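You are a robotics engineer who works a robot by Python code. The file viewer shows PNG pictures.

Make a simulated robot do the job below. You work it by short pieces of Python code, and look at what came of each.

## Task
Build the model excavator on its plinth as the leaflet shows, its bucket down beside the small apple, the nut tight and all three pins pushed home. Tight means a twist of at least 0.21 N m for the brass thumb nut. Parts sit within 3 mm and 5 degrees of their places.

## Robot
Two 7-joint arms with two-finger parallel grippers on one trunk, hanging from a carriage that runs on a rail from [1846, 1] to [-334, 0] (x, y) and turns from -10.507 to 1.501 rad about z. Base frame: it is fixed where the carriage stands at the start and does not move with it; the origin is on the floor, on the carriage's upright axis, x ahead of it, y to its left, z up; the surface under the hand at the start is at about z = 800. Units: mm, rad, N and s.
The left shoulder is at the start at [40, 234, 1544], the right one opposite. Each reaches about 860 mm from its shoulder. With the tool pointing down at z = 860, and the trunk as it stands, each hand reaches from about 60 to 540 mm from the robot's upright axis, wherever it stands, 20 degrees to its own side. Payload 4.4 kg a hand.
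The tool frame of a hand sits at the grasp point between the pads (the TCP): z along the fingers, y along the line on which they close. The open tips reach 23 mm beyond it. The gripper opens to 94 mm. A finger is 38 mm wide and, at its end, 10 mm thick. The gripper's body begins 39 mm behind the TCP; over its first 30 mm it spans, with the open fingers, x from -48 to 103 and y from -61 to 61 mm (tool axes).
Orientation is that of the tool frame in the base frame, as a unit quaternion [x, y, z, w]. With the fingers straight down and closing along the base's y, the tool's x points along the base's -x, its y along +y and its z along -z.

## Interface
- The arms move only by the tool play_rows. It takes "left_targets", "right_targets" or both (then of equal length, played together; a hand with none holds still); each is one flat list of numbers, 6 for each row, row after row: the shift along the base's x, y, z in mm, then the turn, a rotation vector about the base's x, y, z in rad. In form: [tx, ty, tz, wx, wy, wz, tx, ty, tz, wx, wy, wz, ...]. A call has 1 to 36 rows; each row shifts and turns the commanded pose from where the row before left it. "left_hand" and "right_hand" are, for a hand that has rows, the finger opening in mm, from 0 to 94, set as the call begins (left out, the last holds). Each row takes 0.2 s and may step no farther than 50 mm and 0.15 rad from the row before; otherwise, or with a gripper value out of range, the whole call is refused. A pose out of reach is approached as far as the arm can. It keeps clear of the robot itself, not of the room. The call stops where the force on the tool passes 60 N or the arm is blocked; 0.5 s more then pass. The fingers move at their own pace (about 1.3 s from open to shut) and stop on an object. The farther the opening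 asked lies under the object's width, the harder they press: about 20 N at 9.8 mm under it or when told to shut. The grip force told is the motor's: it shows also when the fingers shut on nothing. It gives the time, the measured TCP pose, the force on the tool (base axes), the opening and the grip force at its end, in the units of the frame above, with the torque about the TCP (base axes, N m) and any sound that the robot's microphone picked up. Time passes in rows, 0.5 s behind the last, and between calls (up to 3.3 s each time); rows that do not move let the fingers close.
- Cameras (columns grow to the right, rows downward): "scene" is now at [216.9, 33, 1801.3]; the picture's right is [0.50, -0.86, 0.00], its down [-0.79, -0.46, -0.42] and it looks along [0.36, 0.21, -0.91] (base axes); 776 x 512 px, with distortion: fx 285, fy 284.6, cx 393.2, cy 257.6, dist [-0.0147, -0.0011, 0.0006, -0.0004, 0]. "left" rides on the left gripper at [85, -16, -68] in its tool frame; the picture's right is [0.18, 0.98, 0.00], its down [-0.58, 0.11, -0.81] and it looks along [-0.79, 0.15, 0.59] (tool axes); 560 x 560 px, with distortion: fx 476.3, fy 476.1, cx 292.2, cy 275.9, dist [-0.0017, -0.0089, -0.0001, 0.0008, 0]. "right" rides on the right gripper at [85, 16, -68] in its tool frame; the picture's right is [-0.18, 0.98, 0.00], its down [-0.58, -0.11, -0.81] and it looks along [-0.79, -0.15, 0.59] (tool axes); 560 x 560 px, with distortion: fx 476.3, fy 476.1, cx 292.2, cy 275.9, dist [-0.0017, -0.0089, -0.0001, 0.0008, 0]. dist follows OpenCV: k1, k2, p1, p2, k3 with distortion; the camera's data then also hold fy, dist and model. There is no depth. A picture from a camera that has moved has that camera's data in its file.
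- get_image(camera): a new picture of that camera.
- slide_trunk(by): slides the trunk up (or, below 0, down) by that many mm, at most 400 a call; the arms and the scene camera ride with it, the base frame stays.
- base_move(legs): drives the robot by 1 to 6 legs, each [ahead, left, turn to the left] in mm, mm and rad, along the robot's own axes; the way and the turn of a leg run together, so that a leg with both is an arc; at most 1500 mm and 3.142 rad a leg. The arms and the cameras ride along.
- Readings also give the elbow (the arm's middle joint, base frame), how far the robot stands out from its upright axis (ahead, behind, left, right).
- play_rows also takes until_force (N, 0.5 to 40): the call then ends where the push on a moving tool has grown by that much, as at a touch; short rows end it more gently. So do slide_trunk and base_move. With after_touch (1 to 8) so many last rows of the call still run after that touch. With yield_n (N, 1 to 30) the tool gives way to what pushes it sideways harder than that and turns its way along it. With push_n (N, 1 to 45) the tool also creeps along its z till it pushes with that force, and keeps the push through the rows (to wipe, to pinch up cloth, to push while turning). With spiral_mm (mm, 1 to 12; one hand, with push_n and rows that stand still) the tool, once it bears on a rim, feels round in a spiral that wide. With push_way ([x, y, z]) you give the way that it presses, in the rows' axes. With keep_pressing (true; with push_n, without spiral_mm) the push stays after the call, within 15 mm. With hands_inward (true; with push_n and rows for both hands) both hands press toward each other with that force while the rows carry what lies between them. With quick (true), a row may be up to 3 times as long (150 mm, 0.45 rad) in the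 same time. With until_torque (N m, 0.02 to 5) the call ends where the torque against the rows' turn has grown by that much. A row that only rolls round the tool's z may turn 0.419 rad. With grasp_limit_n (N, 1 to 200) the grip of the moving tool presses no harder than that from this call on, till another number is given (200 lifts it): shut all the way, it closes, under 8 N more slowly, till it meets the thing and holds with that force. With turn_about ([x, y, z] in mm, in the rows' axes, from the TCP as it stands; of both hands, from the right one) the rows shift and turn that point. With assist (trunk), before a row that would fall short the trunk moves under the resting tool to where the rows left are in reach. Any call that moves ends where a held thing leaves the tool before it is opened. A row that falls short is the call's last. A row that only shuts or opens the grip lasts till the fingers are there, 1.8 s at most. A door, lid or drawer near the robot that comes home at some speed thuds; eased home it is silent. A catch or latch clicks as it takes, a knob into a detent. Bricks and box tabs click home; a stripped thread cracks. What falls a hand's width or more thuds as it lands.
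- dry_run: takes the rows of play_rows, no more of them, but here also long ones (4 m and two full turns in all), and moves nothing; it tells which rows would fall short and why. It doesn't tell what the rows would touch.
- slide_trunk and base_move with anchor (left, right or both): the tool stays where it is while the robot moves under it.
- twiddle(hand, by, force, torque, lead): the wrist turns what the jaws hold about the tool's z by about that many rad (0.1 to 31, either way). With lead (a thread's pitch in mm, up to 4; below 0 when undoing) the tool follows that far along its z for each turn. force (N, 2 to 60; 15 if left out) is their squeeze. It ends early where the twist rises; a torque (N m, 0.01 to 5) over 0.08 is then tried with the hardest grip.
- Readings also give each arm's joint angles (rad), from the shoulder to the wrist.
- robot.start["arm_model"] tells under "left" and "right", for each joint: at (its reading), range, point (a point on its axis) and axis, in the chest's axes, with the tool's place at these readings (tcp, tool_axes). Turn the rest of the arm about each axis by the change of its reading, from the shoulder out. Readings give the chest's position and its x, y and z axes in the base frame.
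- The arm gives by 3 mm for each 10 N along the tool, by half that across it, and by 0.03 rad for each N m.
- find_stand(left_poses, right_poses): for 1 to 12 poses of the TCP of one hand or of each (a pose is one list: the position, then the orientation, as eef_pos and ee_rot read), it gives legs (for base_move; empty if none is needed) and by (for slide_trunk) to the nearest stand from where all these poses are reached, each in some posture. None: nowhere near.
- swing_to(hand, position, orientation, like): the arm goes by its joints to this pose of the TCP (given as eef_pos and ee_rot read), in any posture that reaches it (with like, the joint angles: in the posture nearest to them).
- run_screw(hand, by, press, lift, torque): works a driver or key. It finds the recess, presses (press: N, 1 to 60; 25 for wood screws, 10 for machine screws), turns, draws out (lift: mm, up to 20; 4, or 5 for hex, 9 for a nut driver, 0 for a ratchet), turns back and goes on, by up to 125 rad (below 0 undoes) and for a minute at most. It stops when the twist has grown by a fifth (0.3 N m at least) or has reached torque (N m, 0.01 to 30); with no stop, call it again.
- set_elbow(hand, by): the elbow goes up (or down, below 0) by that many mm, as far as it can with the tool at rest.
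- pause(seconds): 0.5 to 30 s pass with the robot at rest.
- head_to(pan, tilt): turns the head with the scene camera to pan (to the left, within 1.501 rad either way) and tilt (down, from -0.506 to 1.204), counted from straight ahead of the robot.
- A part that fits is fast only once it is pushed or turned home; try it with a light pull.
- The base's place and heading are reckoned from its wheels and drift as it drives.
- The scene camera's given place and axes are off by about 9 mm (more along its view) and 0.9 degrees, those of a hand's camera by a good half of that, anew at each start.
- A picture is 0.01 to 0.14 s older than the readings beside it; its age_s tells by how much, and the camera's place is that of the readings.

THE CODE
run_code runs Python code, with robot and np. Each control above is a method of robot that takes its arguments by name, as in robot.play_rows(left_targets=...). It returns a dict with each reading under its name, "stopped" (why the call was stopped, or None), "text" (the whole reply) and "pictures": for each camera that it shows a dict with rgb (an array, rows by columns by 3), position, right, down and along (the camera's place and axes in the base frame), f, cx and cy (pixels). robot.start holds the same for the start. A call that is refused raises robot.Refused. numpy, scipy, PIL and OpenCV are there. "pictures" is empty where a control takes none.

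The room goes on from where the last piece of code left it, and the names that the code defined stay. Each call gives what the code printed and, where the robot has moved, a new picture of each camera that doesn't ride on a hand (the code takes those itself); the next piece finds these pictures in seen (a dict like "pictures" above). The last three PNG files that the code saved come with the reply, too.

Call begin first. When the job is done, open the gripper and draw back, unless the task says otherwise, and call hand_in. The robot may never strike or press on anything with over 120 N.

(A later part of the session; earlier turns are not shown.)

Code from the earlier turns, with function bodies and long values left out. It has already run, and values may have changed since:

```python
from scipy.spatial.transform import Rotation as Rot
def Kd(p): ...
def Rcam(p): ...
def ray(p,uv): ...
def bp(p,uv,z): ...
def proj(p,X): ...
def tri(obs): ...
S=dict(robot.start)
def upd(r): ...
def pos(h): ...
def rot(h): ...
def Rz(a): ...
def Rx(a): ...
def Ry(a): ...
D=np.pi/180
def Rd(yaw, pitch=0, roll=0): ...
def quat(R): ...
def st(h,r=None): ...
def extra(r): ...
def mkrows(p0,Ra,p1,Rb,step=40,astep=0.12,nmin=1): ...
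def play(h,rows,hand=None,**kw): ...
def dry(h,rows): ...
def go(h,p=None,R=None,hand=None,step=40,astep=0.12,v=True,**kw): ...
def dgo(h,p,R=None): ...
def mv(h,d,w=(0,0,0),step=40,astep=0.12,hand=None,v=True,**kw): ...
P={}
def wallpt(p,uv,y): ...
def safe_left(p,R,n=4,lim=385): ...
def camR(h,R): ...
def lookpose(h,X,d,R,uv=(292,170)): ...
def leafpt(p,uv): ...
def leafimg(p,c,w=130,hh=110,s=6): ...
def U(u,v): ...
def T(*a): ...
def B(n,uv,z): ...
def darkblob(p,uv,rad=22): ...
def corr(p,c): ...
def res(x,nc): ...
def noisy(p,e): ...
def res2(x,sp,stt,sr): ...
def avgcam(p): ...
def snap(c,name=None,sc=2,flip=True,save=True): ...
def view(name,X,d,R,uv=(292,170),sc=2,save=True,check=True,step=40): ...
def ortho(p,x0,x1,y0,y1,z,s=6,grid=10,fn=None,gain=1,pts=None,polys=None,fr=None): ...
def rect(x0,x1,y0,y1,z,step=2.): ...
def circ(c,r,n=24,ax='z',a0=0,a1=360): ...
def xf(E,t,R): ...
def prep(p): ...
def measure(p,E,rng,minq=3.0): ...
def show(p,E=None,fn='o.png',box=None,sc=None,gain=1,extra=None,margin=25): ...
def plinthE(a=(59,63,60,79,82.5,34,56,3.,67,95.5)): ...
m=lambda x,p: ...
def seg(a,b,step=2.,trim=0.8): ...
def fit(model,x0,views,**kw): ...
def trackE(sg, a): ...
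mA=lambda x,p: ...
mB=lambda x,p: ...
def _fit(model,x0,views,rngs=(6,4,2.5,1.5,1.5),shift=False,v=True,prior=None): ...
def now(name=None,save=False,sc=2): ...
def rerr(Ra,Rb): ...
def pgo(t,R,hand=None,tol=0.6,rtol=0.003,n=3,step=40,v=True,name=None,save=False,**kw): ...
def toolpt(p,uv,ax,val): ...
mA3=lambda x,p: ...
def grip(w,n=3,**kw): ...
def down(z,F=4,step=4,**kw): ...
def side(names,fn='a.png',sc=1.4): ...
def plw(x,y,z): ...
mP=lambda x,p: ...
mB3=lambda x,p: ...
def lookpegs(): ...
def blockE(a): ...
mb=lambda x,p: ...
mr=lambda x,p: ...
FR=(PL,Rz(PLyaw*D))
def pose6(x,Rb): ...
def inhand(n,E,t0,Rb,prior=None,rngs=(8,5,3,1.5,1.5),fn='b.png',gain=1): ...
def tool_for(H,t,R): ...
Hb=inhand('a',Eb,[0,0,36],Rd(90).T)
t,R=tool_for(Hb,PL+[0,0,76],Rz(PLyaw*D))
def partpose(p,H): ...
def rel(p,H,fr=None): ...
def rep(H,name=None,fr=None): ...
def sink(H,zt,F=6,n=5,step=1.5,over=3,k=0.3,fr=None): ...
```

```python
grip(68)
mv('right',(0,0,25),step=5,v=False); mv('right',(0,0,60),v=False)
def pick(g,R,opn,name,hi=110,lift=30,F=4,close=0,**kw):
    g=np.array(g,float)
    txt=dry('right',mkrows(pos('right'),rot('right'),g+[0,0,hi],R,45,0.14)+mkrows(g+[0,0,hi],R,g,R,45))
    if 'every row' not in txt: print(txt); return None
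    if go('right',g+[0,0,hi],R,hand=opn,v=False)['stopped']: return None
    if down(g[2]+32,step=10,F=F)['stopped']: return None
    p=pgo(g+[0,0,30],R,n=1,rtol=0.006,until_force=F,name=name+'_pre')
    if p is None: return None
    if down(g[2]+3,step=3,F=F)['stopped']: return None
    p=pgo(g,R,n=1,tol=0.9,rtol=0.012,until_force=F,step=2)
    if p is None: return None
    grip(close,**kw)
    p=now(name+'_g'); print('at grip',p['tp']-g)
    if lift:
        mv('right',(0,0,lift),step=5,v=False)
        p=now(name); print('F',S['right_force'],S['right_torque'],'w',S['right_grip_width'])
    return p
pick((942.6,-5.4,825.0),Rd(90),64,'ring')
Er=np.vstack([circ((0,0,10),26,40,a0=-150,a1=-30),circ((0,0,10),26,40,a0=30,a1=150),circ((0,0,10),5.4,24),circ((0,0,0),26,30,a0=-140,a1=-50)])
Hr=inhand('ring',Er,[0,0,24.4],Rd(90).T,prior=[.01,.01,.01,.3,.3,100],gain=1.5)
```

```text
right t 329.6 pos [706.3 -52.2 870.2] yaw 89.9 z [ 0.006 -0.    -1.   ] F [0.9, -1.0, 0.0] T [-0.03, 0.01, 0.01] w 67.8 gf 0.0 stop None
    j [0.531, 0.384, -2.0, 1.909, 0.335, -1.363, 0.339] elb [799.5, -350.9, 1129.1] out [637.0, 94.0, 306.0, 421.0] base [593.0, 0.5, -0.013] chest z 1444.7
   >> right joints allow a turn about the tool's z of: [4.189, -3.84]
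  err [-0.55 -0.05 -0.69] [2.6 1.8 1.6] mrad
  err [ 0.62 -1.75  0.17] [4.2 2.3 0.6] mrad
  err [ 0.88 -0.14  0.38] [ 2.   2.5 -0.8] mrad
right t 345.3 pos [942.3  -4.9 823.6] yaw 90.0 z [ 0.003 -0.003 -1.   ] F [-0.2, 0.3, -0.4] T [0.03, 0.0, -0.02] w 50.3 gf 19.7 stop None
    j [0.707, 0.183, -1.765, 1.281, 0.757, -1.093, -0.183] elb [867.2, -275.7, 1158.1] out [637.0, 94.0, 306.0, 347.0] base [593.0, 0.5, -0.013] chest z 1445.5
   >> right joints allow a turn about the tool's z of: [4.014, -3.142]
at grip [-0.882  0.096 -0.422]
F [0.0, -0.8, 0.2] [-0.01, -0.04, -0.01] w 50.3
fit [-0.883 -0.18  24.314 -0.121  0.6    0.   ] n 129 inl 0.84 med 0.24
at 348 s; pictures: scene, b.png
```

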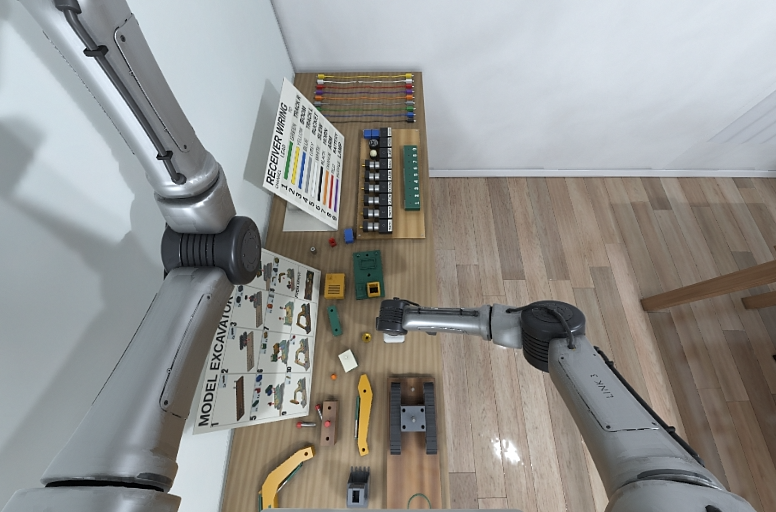

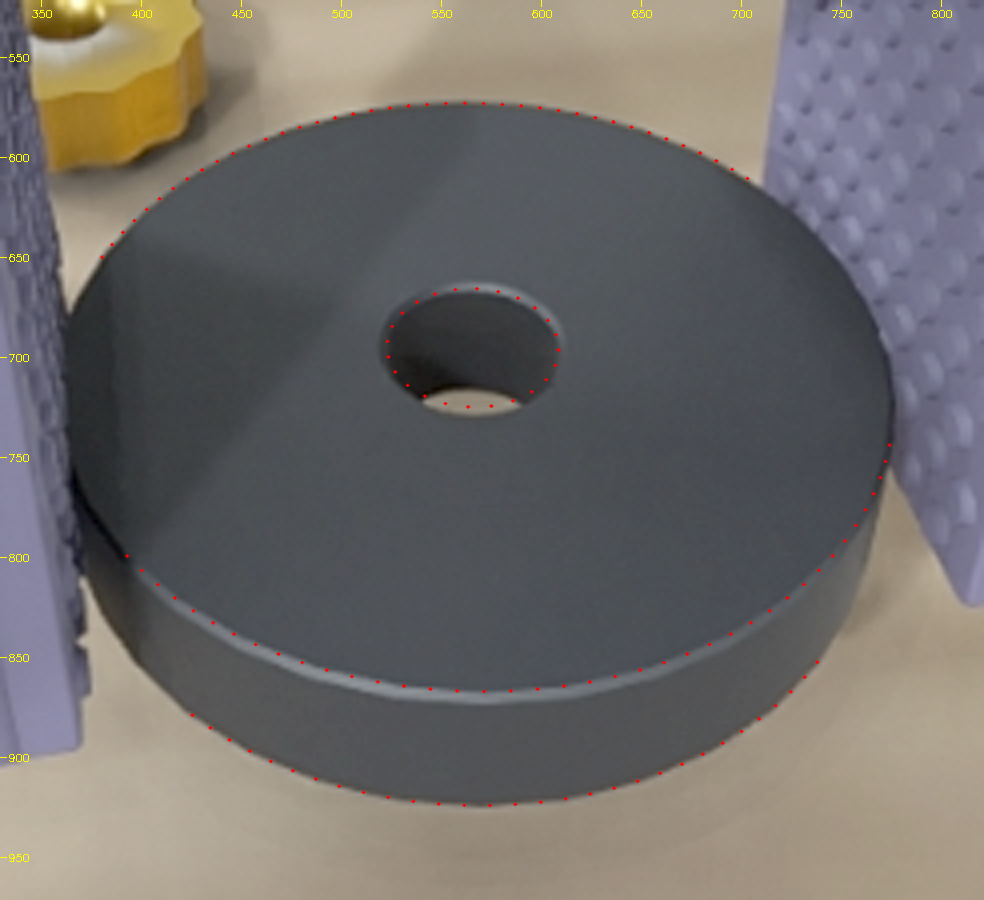

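```python
Hr=(np.array([-0.4,0,24.0]),Rd(90).T)
def hover(H,xyz,yaw=0,zsafe=960,n=2,name='a',fr=None,up=20):
    fr=fr or FR
    t,R=tool_for(H,fr[0]+fr[1]@np.array(xyz,float),fr[1]@Rz(yaw*D))
    zs=max(zsafe,t[2]+up); p0=pos('right')
    rows=mkrows(p0,rot('right'),np.r_[p0[:2],max(zs,p0[2])],rot('right'),45)+mkrows(np.r_[p0[:2],max(zs,p0[2])],rot('right'),np.r_[t[:2],zs],R,45,.14)+mkrows(np.r_[t[:2],zs],R,t,R,45)
    txt=dry('right',rows[:36])
    if 'every row' not in txt: print(txt); return None
    if zs>p0[2]: mv('right',(0,0,zs-p0[2]),step=20,v=False)
    if go('right',np.r_[t[:2],zs],R,step=25,astep=0.1,v=False)['stopped']: return None
    if zs-t[2]>25:
        if down(t[2]+15,step=8)['stopped']: return None
    p=pgo(t,R,n=n,tol=0.7,rtol=0.006,until_force=4,step=4,name=name)
    return p
p=hover(Hr,(0,0,81))
if p: p=sink(Hr,42,n=4)
show('a',None,'a.png',box=(0,330,1120,1120));
```

```text
err [-1.28  1.82 -0.46] [-1.2  2.7 -2.2] mrad
  err [ 0.53  0.47 -0.67] [-2.9  1.2 -1.2] mrad
stopped part [-0.19  0.76 40.51] rot [ 0.07 -0.12  0.11] F [0.2, 1.0, 1.0] T [-0.03, -0.03, -0.01] w 50.0
at 364 s; pictures: scene, a.png
```

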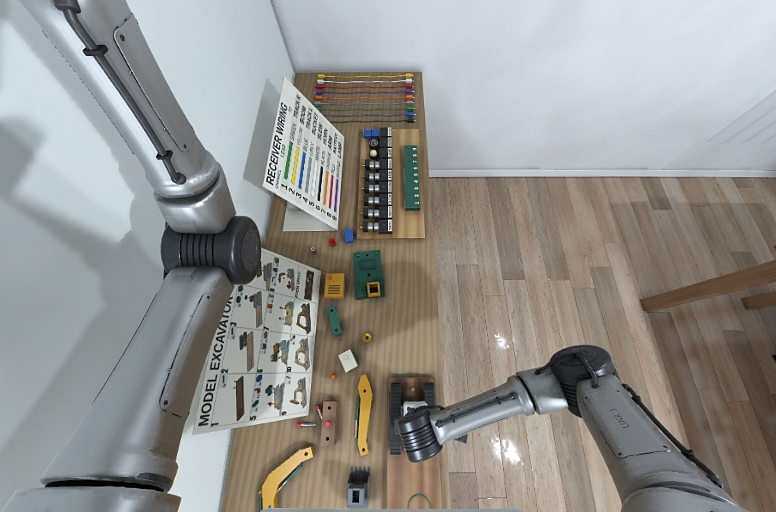

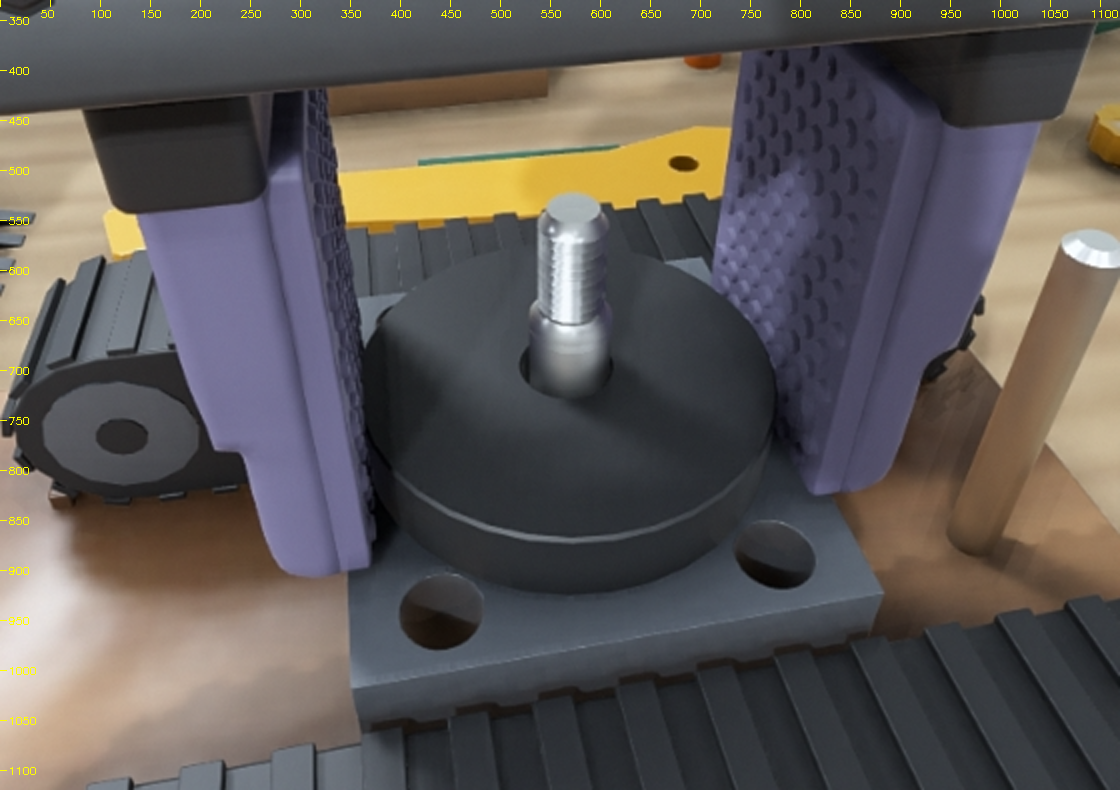

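```python
grip(62)
mv('right',(0,0,25),step=5,v=False); mv('right',(0,0,70),v=False); grip(94,1)
Xd=(1110,68,812)
view('d1',Xd,260,Rd(100,-5))
view('d2',Xd,250,Rd(10,-15))
view('d3',Xd,260,Rd(60,-30),save=False)
view('d4',Xd,230,Rd(-40,-5))
```

```text
right t 365.1 pos [708.7 -51.4 884.9] yaw 89.7 z [ 0.001  0.001 -1.   ] F [-0.2, 0.0, 0.2] T [-0.02, -0.04, 0.01] w 62.0 gf 0.0 stop None
    j [0.546, 0.393, -1.998, 1.962, 0.347, -1.395, 0.349] elb [804.0, -347.8, 1136.4] out [637.0, 94.0, 306.0, 424.0] base [593.0, 0.5, -0.013] chest z 1445.7
   >> right joints allow a turn about the tool's z of: [4.189, -3.84]
right t 367.9 pos [710.3 -53.4 980.8] yaw 89.7 z [ 0.001  0.001 -1.   ] F [-0.2, 0.1, -0.1] T [0.0, 0.01, 0.02] w 93.9 gf 0.0 stop None
    j [0.614, 0.41, -1.946, 2.25, 0.429, -1.641, 0.405] elb [824.3, -357.6, 1151.1] out [637.0, 94.0, 306.0, 430.0] base [593.0, 0.5, -0.013] chest z 1445.7
   >> right joints allow a turn about the tool's z of: [4.189, -4.014]
d1 [1106.121   -4.643  946.221]
d2 [1064.708   74.308  949.488]
d3 [1092.062   68.566  964.135] right hand would fall short: row 6, 7 (row 6: joint 2 at its end (1 is at the shoulder); short by 4.0 mm and 0.07 rad; the last pose is in reach with the trunk moved by -150.0 mm; with assist the robot looks for a place from which the rows are in reach)
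d4 [1076.396  111.621  924.259]
at 377 s; pictures: scene, d1.png, d2.png, d4.png
```

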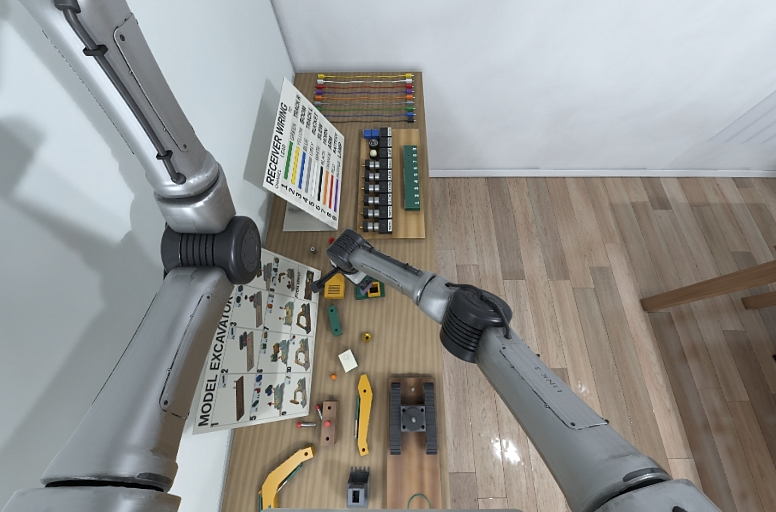

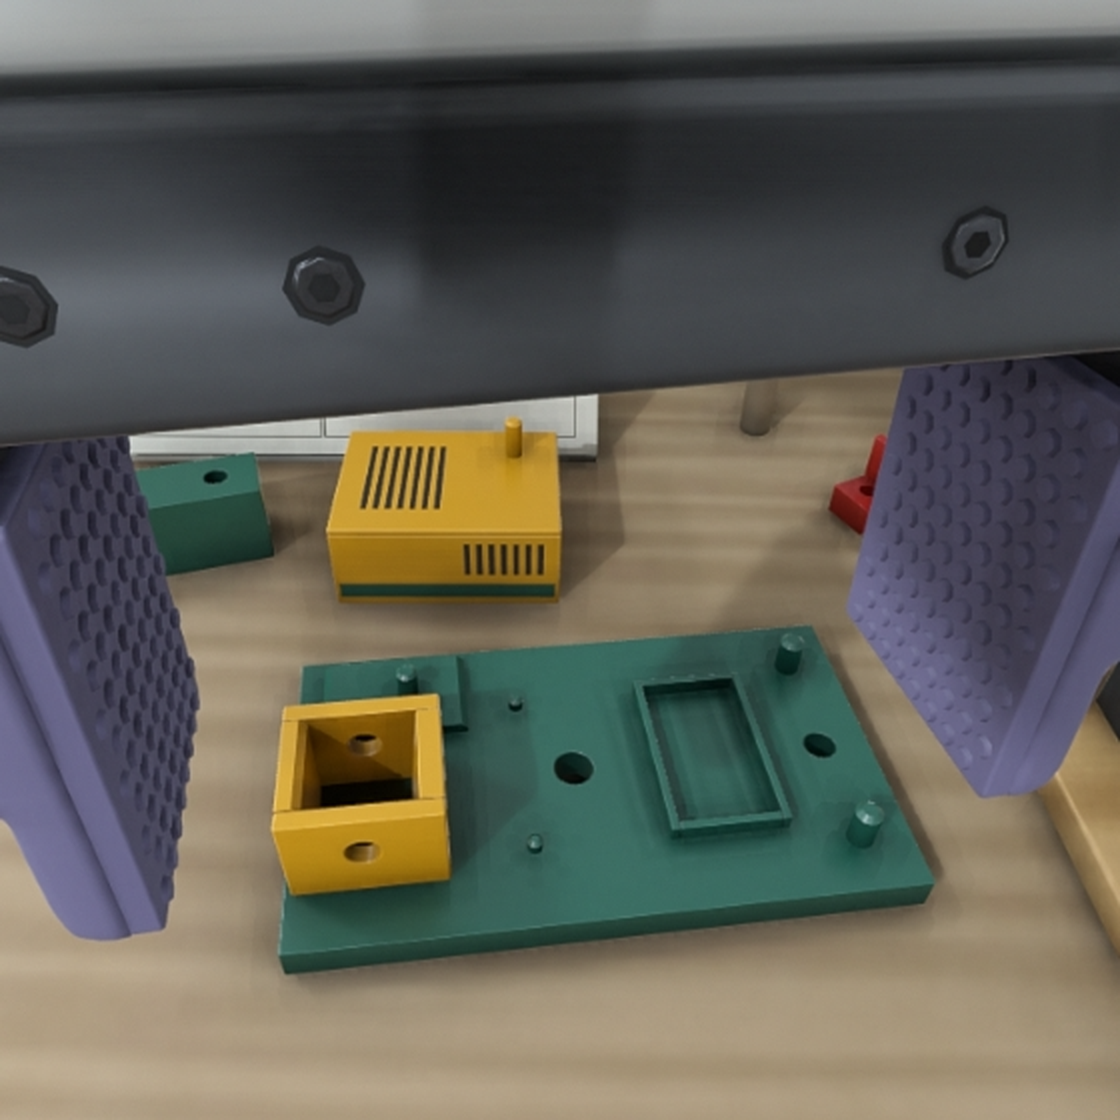

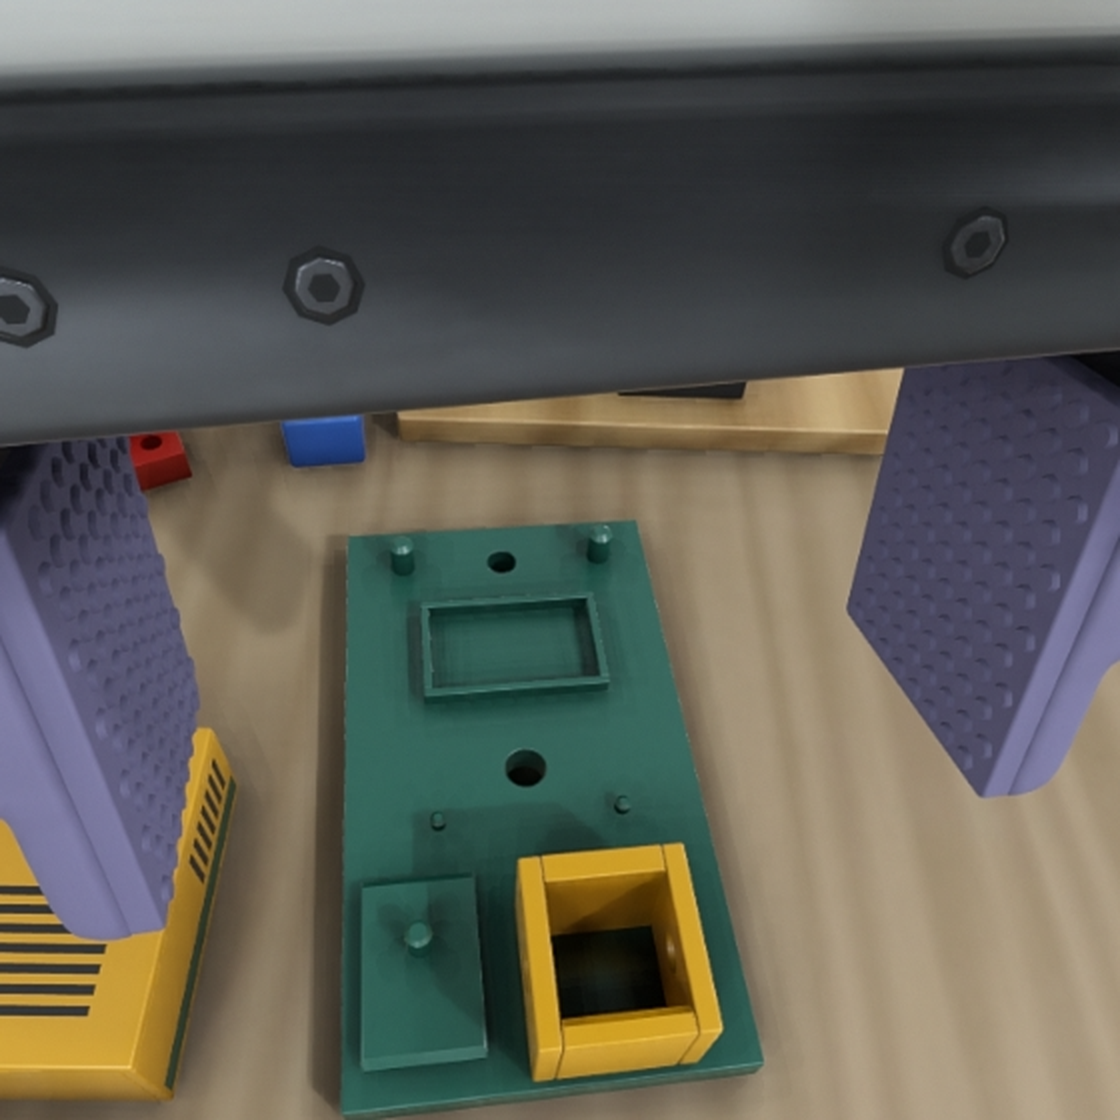

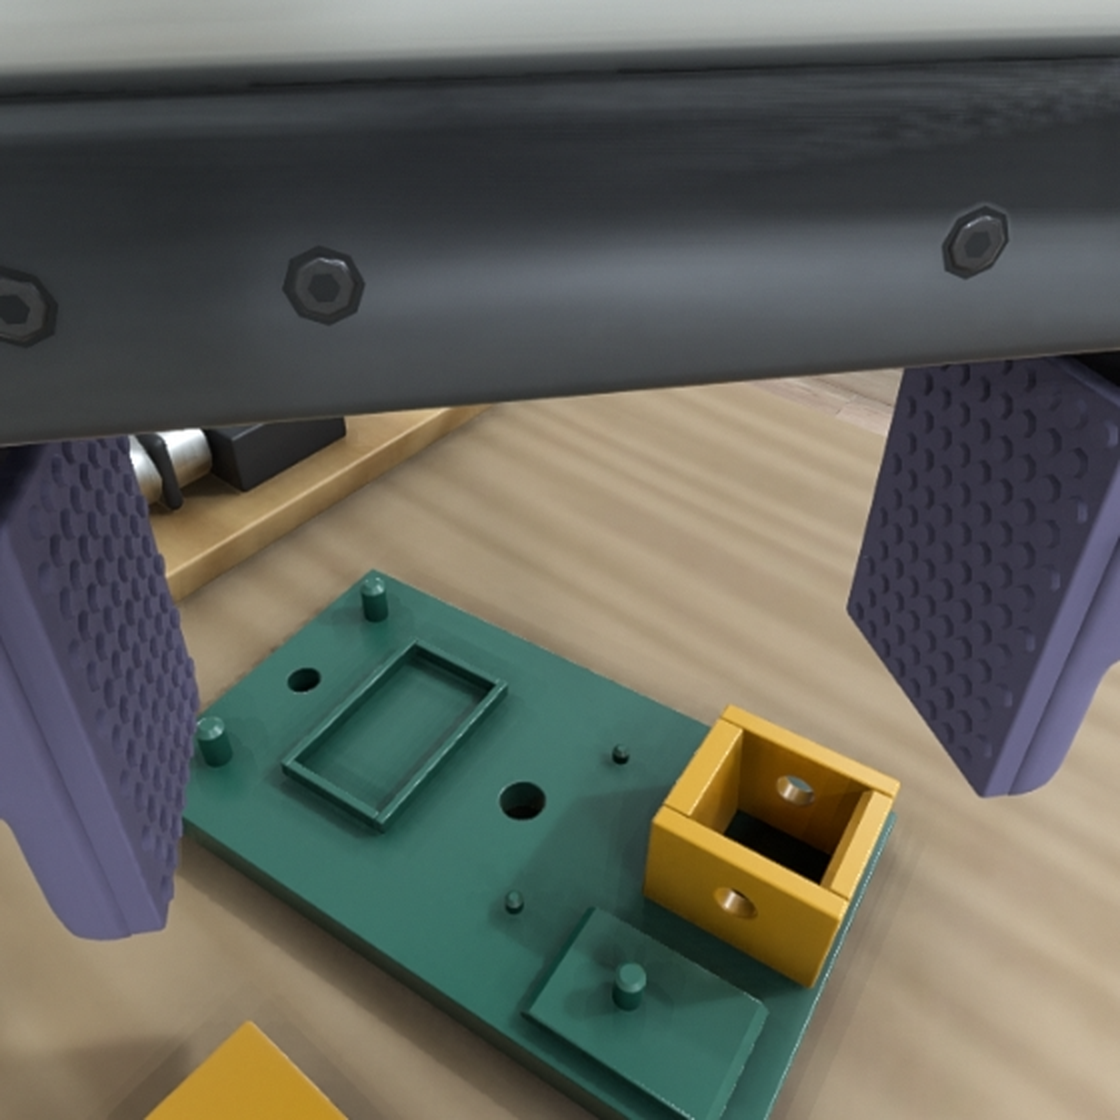

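```python
def Tq(*a):
    obs=[(P[a[i]],U(*a[i+1])) for i in range(0,len(a),2)]
    return tri(obs)
F={}
F['hole']=Tq('d1',(574,767),'d2',(526,767),'d4',(522,800),'t3',(590,739))
F['hole2']=Tq('d1',(820,745),'d2',(501,562),'d4',(304,679),'t3',(804,722))
F['c+-']=Tq('d1',(934,882),'d2',(636,521),'d4',(373,569),'t3',(882,858))
F['c++']=Tq('d1',(810,626),'d2',(349,536),'t3',(809,594))
F['c--']=Tq('d1',(279,956),'d2',(762,1062),'t3',(349,910))
F['c-+']=Tq('d1',(303,666),'t3',(345,620),'d2',(342,1107))
F['s--']=Tq('d1',(273,824),'d2',(722,1033),'d4',(899,780),'t3',(343,835))
F['s+-']=Tq('d1',(445,811),'d2',(684,844),'d4',(729,706),'t3',(491,820))
F['s++']=Tq('d1',(439,695),'d2',(520,858),'d4',(654,820),'t3',(479,697))
F['s-+']=Tq('d1',(284,707),'d2',(533,1050),'d4',(841,917),'t3',(343,706))
F['si--']=Tq('d1',(297,809),'d2',(693,1009),'d4',(872,788),'t3',(363,815))
F['si+-']=Tq('d1',(420,798),'d2',(666,870),'d4',(743,728),'t3',(467,807))
F['si++']=Tq('d1',(416,709),'d2',(544,881),'d4',(688,815),'t3',(460,713))
F['si-+']=Tq('d1',(305,718),'d2',(561,1019),'d4',(822,885),'t3',(363,720))
F['peg+-']=Tq('d1',(871,806),'d2',(601,530),'d4',(373,581),'t3',(838,805))
F['peg++']=Tq('d1',(794,639),'d2',(402,541),'d4',(209,723),'t3',(793,624))
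F['seatpeg']=Tq('d1',(406,670),'d2',(417,932),'d4',(630,973),'t3',(444,649))
F['pl++']=Tq('d1',(457,656),'d2',(362,887),'d4',(525,1014),'t3',(487,621))
F['pl+-']=Tq('d1',(466,724),'d2',(473,877),'d4',(593,908),'t3',(495,694))
F['pl--']=Tq('d2',(485,1046),'d4',(760,1003))
F['pl-+']=Tq('d2',(361,1058),'d1',(324,664),'t3',(368,626))
F['f++']=Tq('d1',(739,674),'d2',(421,604),'d4',(283,763),'t3',(742,649))
F['f+-']=Tq('d1',(791,816),'d2',(593,595),'d4',(415,642),'t3',(773,799))
F['f--']=Tq('d1',(670,824),'d2',(608,679),'d4',(507,683),'t3',(671,807))
F['f-+']=Tq('d1',(635,682),'d2',(424,690),'d4',(381,822),'t3',(647,654))
F['nub-']=Tq('d1',(535,838),'d2',(623,799),'d4',(620,749)); F['nub+']=Tq('d1',(515,700),'d2',(437,817),'d4',(514,896))
F['pin-']=Tq('d1',(360,851),'t3',(413,840),'t1',(449,550)); F['pin-in']=Tq('d4',(795,789),'d2',(673,950)); F['pin+']=Tq('d4',(735,903),'d4',(735,903.01)) if 0 else F['pin-']; F['pin+in']=Tq('d1',(365,743),'t3',(413,731),'t1',(446,509))
d=F['hole2'][0]-F['hole'][0]; yd=np.degrees(np.arctan2(d[1],d[0])); o=np.r_[F['hole'][0][:2],800.6]; print(o,yd)
for k,(X,e) in F.items(): print(k,(Rz(yd*D).T@(X-o)).round(1),e)
```

```text
[1114.939   74.816  800.6  ] 6.308557364622996
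hole [ 0.   0.  10.6] [0.8, 0.5, 0.3, 0.3]
hole2 [69.8 -0.  10.4] [0.4, 0.6, 0.3, 0.4]
c+- [ 83.2 -44.4  10.5] [0.6, 0.6, 0.2, 0.3]
c++ [83.4 46.2 10.4] [0.5, 0.5, 0.8]
c-- [-75.2 -44.3   9.9] [0.2, 0.2, 0.3]
c-+ [-74.9  46.3  11.2] [0.4, 0.2, 0.8]
s-- [-73.6 -29.6  39.2] [2.4, 2.2, 0.5, 1.4]
s+- [-35.2 -29.7  38.5] [1.4, 2.0, 1.3, 1.1]
s++ [-35.1   5.8  38.2] [1.0, 0.6, 0.8, 0.1]
s-+ [-73.5   6.3  38.5] [0.4, 2.4, 1.6, 0.7]
si-- [-68.8 -25.1  38.3] [1.8, 1.4, 1.5, 0.7]
si+- [-40.8 -25.3  38.4] [1.2, 0.8, 0.2, 0.5]
si++ [-40.8   1.3  38.7] [0.7, 0.7, 0.3, 0.3]
si-+ [-68.2   1.4  38.7] [1.0, 1.1, 0.9, 0.5]
peg+- [ 69.1 -29.9  23.5] [1.6, 0.4, 0.1, 1.4]
peg++ [69.8 29.5 22.7] [0.6, 0.1, 0.2, 0.7]
seatpeg [-43.8  28.8  23.4] [0.9, 0.9, 0.2, 1.1]
pl++ [-29.   42.2  13.4] [0.9, 0.4, 0.7, 0.8]
pl+- [-28.6  16.   13.3] [1.3, 1.3, 0.3, 0.0]
pl-- [-66.5  15.8  13.7] [0.2, 0.2]
pl-+ [-67.4  41.5  16.2] [1.9, 1.1, 0.5]
f++ [52.9 25.  14.4] [0.7, 0.9, 1.4, 1.1]
f+- [ 52.  -24.8  14.4] [1.8, 1.2, 1.8, 0.9]
f-- [ 20.7 -24.6  16.5] [0.8, 0.8, 0.8, 0.9]
f-+ [21.8 25.1 15.5] [0.4, 1.2, 0.8, 0.4]
nub- [-13.3 -23.1  14.5] [0.3, 0.5, 0.5]
nub+ [-13.4  23.4  13.9] [0.2, 0.5, 0.5]
pin- [-55.7 -30.1  26.9] [1.3, 0.6, 0.4]
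pin-in [-54.6 -25.9  26.3] [0.6, 0.6]
pin+ [-55.7 -30.1  26.9] [1.3, 0.6, 0.4]
pin+in [-54.9   1.6  26.4] [1.3, 0.9, 1.0]
at 377 s; pictures: none, as the robot has not moved
```

```python
def deckE(a=(-75,83,-44.3,46.2,10,-73.6,-35.2,-29.7,6,38,-68.5,-40.8,-25.2,1.4)):
    x0,x1,y0,y1,h,a0,a1,b0,b1,hs,c0,c1,d0,d1=a
    return np.vstack([rect(x0,x1,y0,y1,h,3),rect(a0,a1,b0,b1,hs),rect(c0,c1,d0,d1,hs),circ((0,0,h),5.4,32),circ((70,0,h),4.45,28)])
md=lambda x,p: xf(deckE(x[3:]),np.r_[x[:2],800.6],Rz(x[2]*D))
xd=fit(md,[1114.9,74.8,6.3,-75,83,-44.3,46.2,10,-73.6,-35.2,-29.7,6,38,-68.5,-40.8,-25.2,1.4],['d1','d2','d4','t3'],shift=True,rngs=(3,2,1.5,1.5))
DKA=xd[3:].copy()
show('d2',md(xd,0),'a.png')
R=Rd(xd[2]); g=np.r_[xd[:2]+Rz(xd[2]*D)[:2,:2]@[0,(DKA[2]+DKA[3])/2],824.6]; print(g)
go('right',g+[0,0,100],R,v=False)
dgo('right',g,R)
p=pgo(g+[0,0,18],R,n=2,rtol=0.004,until_force=4,step=6,name='a')
md3=lambda x,p: md(np.r_[x,DKA],p)
x=fit(md3,xd[:3],['a'],rngs=(4,2,1.5)); show('a',md3(x,0),'b.png',box=(0,330,1120,1120))
c=np.r_[x[:2]+Rz(x[2]*D)[:2,:2]@[0,(DKA[2]+DKA[3])/2],805]; print('deck middle in tool',p['tR'].T@(c-p['tp']),S['right_grip_width'])
```

```text
fit [1114.97    74.889    6.329  -75.065   84.003  -44.717   46.81    10.011  -73.92   -34.958  -30.308    6.287   38.191  -67.89   -40.975  -25.379    1.349] n 1374 inl 0.89 med 0.19 ('shifts', [[-0.09, -0.42, 0.03], [0.16, -0.0, -0.05], [0.01, 0.21, 0.11], [-0.09, 0.21, -0.09]])
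[1114.854   75.929  824.6  ]
right hand would fall short: row 2, 3 (row 2: joint 2 at its end (1 is at the shoulder); short by 19.0 mm and 0.0 rad; the last pose is in reach with the trunk moved by -150.0 mm; with assist the robot looks for a place from which the rows are in reach)
  err [  0.76   1.01 -36.6 ] [1.5 3.5 1.5] mrad
  err [  2.36   0.22 -33.85] [3.3 3.4 0.4] mrad
  err [  2.14   1.99 -33.81] [ 1.7  3.9 -0.1] mrad
fit [1114.845   74.53     6.384] n 205 inl 0.56 med 0.50 
deck middle in tool [-1.923  1.553 71.418] 93.9
at 384 s; pictures: scene, a.png, b.png
```

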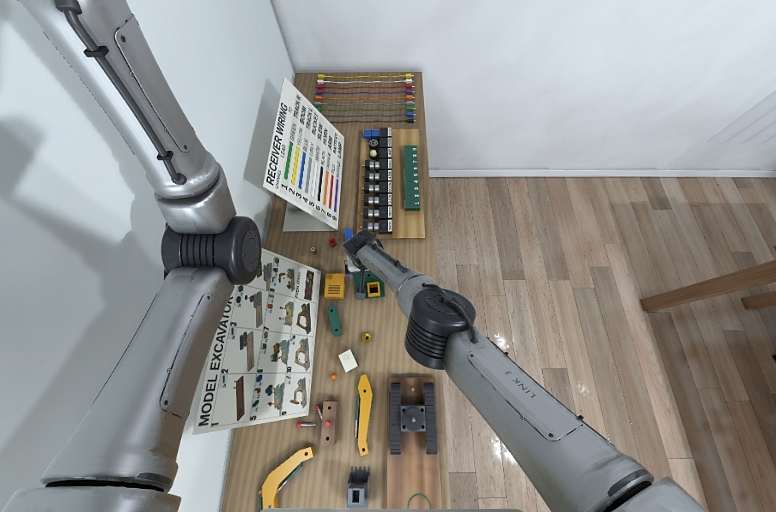

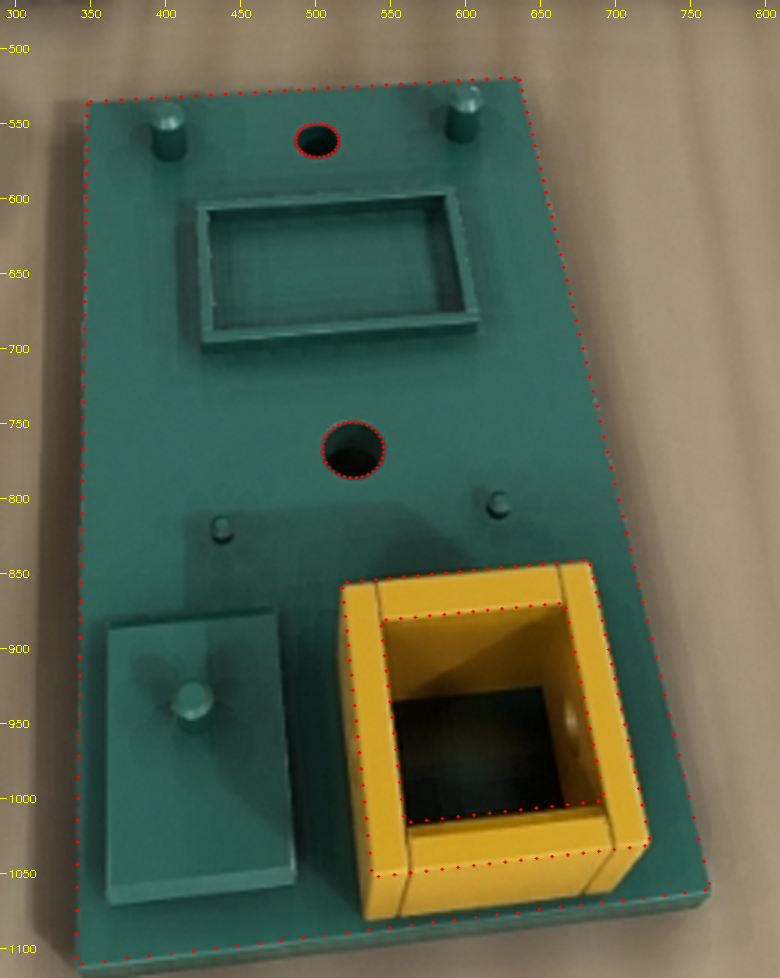

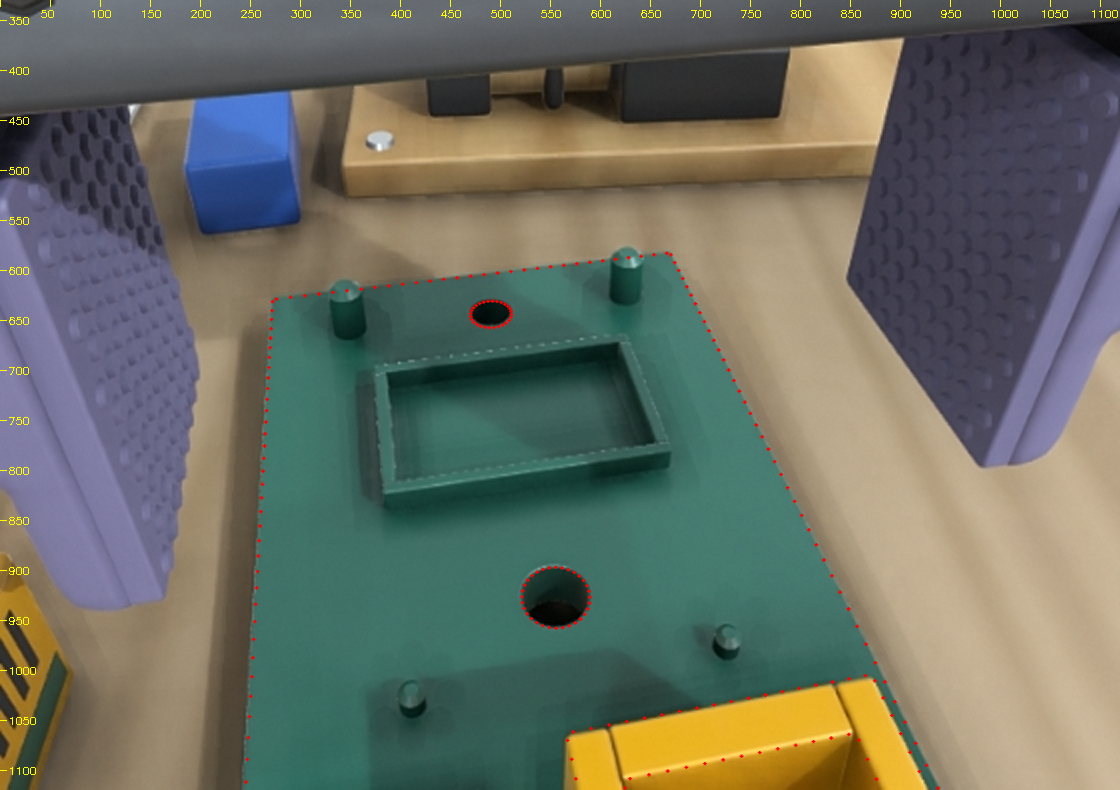

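```python
R=Rd(6.35); dk=np.array([1114.95,74.8,800.6]); RD=Rz(6.35*D)
g=dk+RD@[-54.4,-12,39.5]; print(g)
go('right',(1040,40,1060),R,v=False)
r=upd(robot.slide_trunk(by=-90)); st('right',r)
pick(g,R,45,'deck',hi=90,lift=0)
Ed=np.vstack([seg((-30,-44.7,10),(80,-44.7,10)),seg((-30,46.8,10),(80,46.8,10)),circ((0,0,10),5.4,32),rect(-73.9,-35,-30.3,6.3,38.2),rect(-67.9,-41,-25.4,1.35,38.2)])
p=P['deck_g']
Hd=inhand('deck_g',Ed,p['tR'].T@(dk-p['tp']),Rd(0).T,prior=[.01,.01,.3,.3,.3,.01],rngs=(5,3,1.5,1.5))
```

```text
[1062.211   56.857  840.1  ]
right t 388.0 pos [1040.    38.8  969.5] yaw 6.3 z [ 0.  0. -1.] F [-0.1, 0.3, 0.3] T [0.02, 0.01, 0.03] w 93.9 gf 0.1 stop None
    j [0.981, 0.18, -1.468, 1.567, 0.991, -1.555, 1.241] elb [945.1, -273.7, 1153.4] out [637.0, 94.0, 306.0, 334.0] base [593.1, 0.5, -0.013] chest z 1357.8
  err [ 0.77 -0.75 -0.61] [2.8 4.8 1.2] mrad
  err [ 0.67 -0.64 -0.61] [2.9 4.9 1.4] mrad
  err [-0.17 -0.07 -0.84] [-3.3 -4.4 -2.6] mrad
right t 399.3 pos [1062.2   57.2  840.8] yaw 6.2 z [-0.004  0.004 -1.   ] F [-0.6, -0.6, 0.2] T [-0.03, 0.08, 0.0] w 36.8 gf 20.2 stop None
    j [0.862, 0.024, -1.536, 1.108, 0.918, -1.285, 1.049] elb [919.0, -213.8, 1113.2] out [637.0, 94.0, 306.0, 295.0] base [593.0, 0.5, -0.013] chest z 1356.3
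   >> right joints allow a turn about the tool's z of: [2.443, -4.189]
at grip [-0.229  0.081  1.069]
fit [-54.995  11.972  39.689  -0.324  -0.49    0.275] n 197 inl 0.69 med 0.37
at 400 s; pictures: scene, b.png
```

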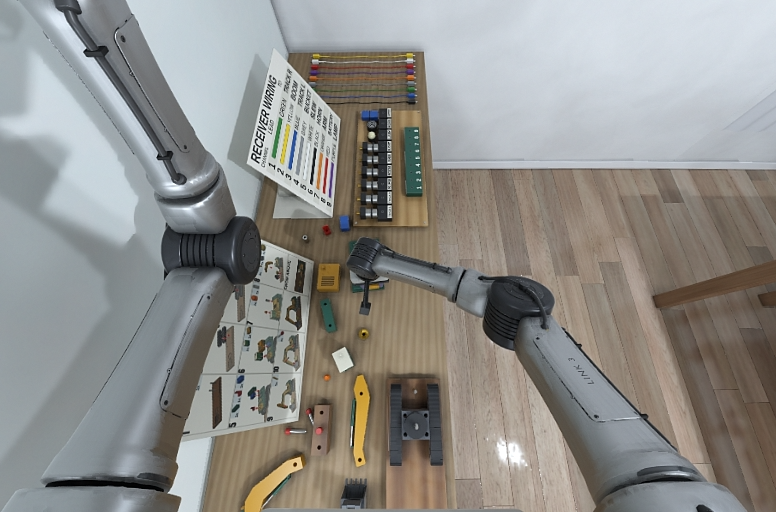

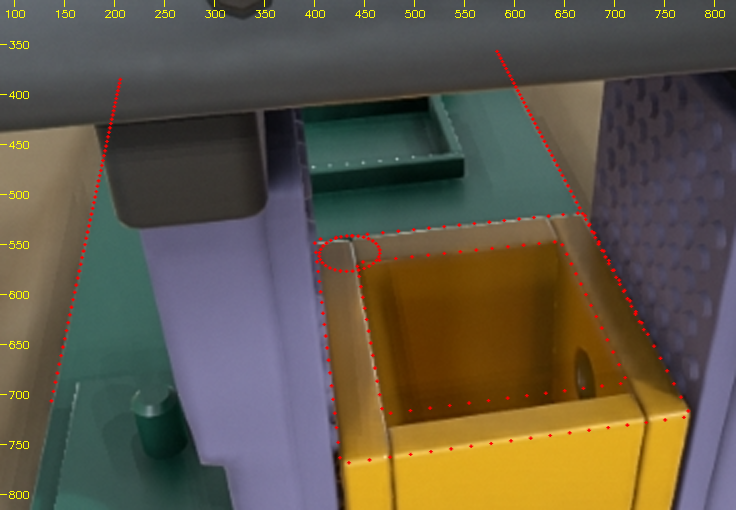

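```python
mv('right',(0,0,25),step=4,v=False)
p=now('deck'); print(S['right_force'],S['right_torque'])
Ed=np.vstack([seg((10,-44.7,10),(70,-44.7,10)),seg((-70,46.8,10),(40,46.8,10)),rect(-73.9,-35,-30.3,6.3,38.2),seg((-41,-25,38.2),(-41,1,38.2)),seg((-73.9,-30.3,10),(-73.9,6.3,10)),seg((-75,-44,10),(-75,46,10)),seg((-75,-44,0),(-75,46,0))])
Hd0=inhand('deck_g',Ed,Hd[0],Rd(0).T,rngs=(3,1.5,1.5),fn=None)
Hd=inhand('deck',Ed,Hd[0],Rd(0).T,rngs=(5,3,1.5,1.5))
side(['deck_g','deck'])
```

```text
[-0.8, 0.1, -0.6] [0.01, 0.05, -0.02]
fit [-55.672  12.008  39.759  -0.353  -0.837   0.173] n 211 inl 0.56 med 0.48 
fit [-53.823  11.927  40.132   0.167   0.506  -0.197] n 222 inl 0.85 med 0.24
at 402 s; pictures: scene, b.png, a.png
```

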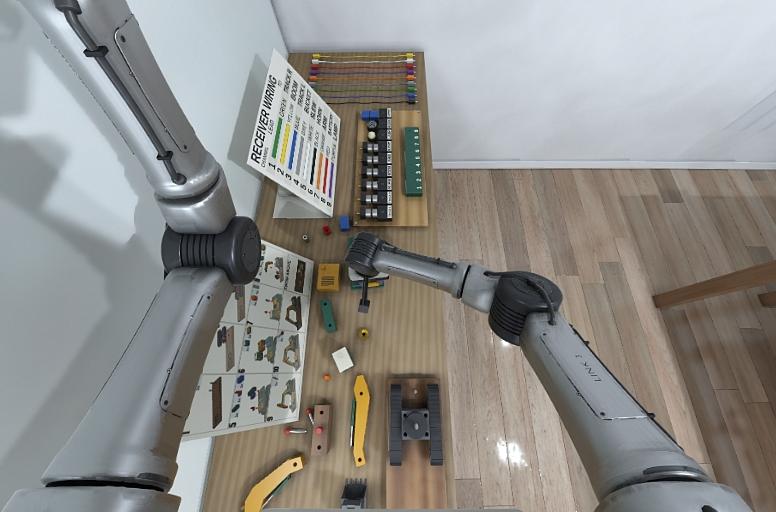

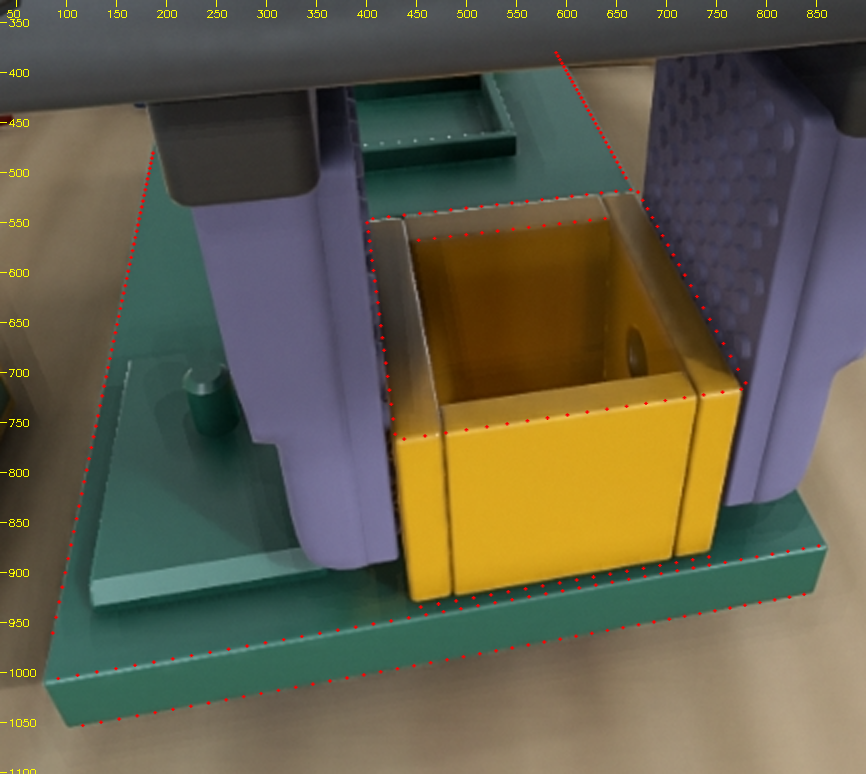

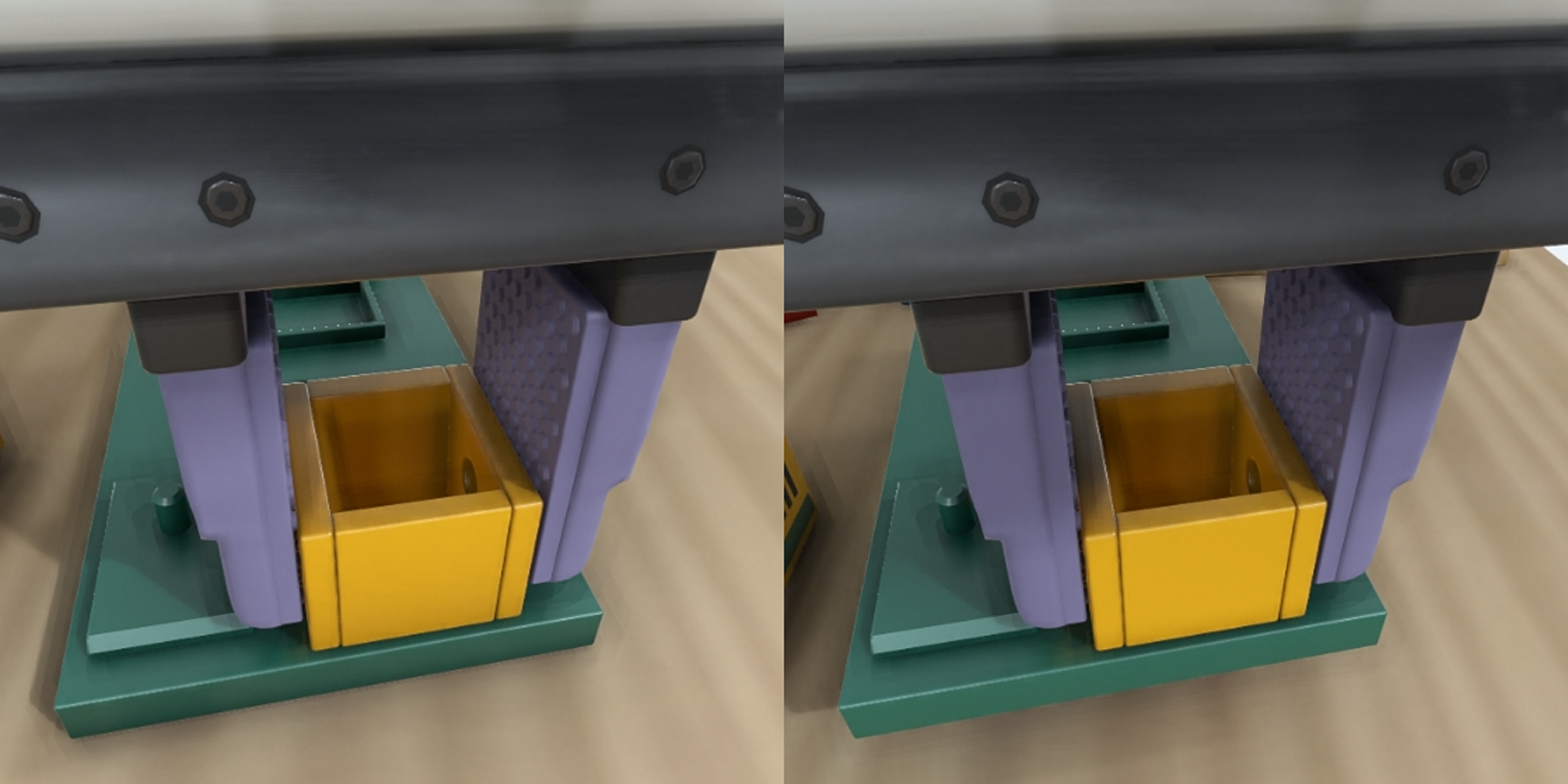

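```python
Hd=(np.array([-54.3,12.0,40.1]),Rd(0).T)
r=upd(robot.slide_trunk(by=90)); st('right',r)
p=hover(Hd,(0,0,81),zsafe=975)
if p: rep(Hd,'a'); side(['deck','a'])
```

```text
right t 403.8 pos [1062.    56.4  956.1] yaw 6.2 z [-0.006  0.004 -1.   ] F [0.1, -0.2, -0.8] T [0.02, 0.07, 0.03] w 36.8 gf 19.9 stop None
    j [0.892, 0.052, -1.525, 1.197, 0.934, -1.342, 1.086] elb [924.8, -224.6, 1210.7] out [637.0, 94.0, 306.0, 300.0] base [593.0, 0.5, -0.013] chest z 1444.8
  err [ 1.87  0.16 -1.06] [2.5 3.6 0.7] mrad
  err [ 0.9  -0.87  0.33] [2.3 2.6 0.2] mrad
  err [0.06 0.57 1.43] [-5.9  1.9 -0.7] mrad
part [ 0.01 -0.29 79.75] rot [ 0.34 -0.11  0.04] F [-0.3, 0.5, -1.4] T [-0.04, 0.08, -0.02] w 36.8
at 415 s; pictures: scene, a.png
```

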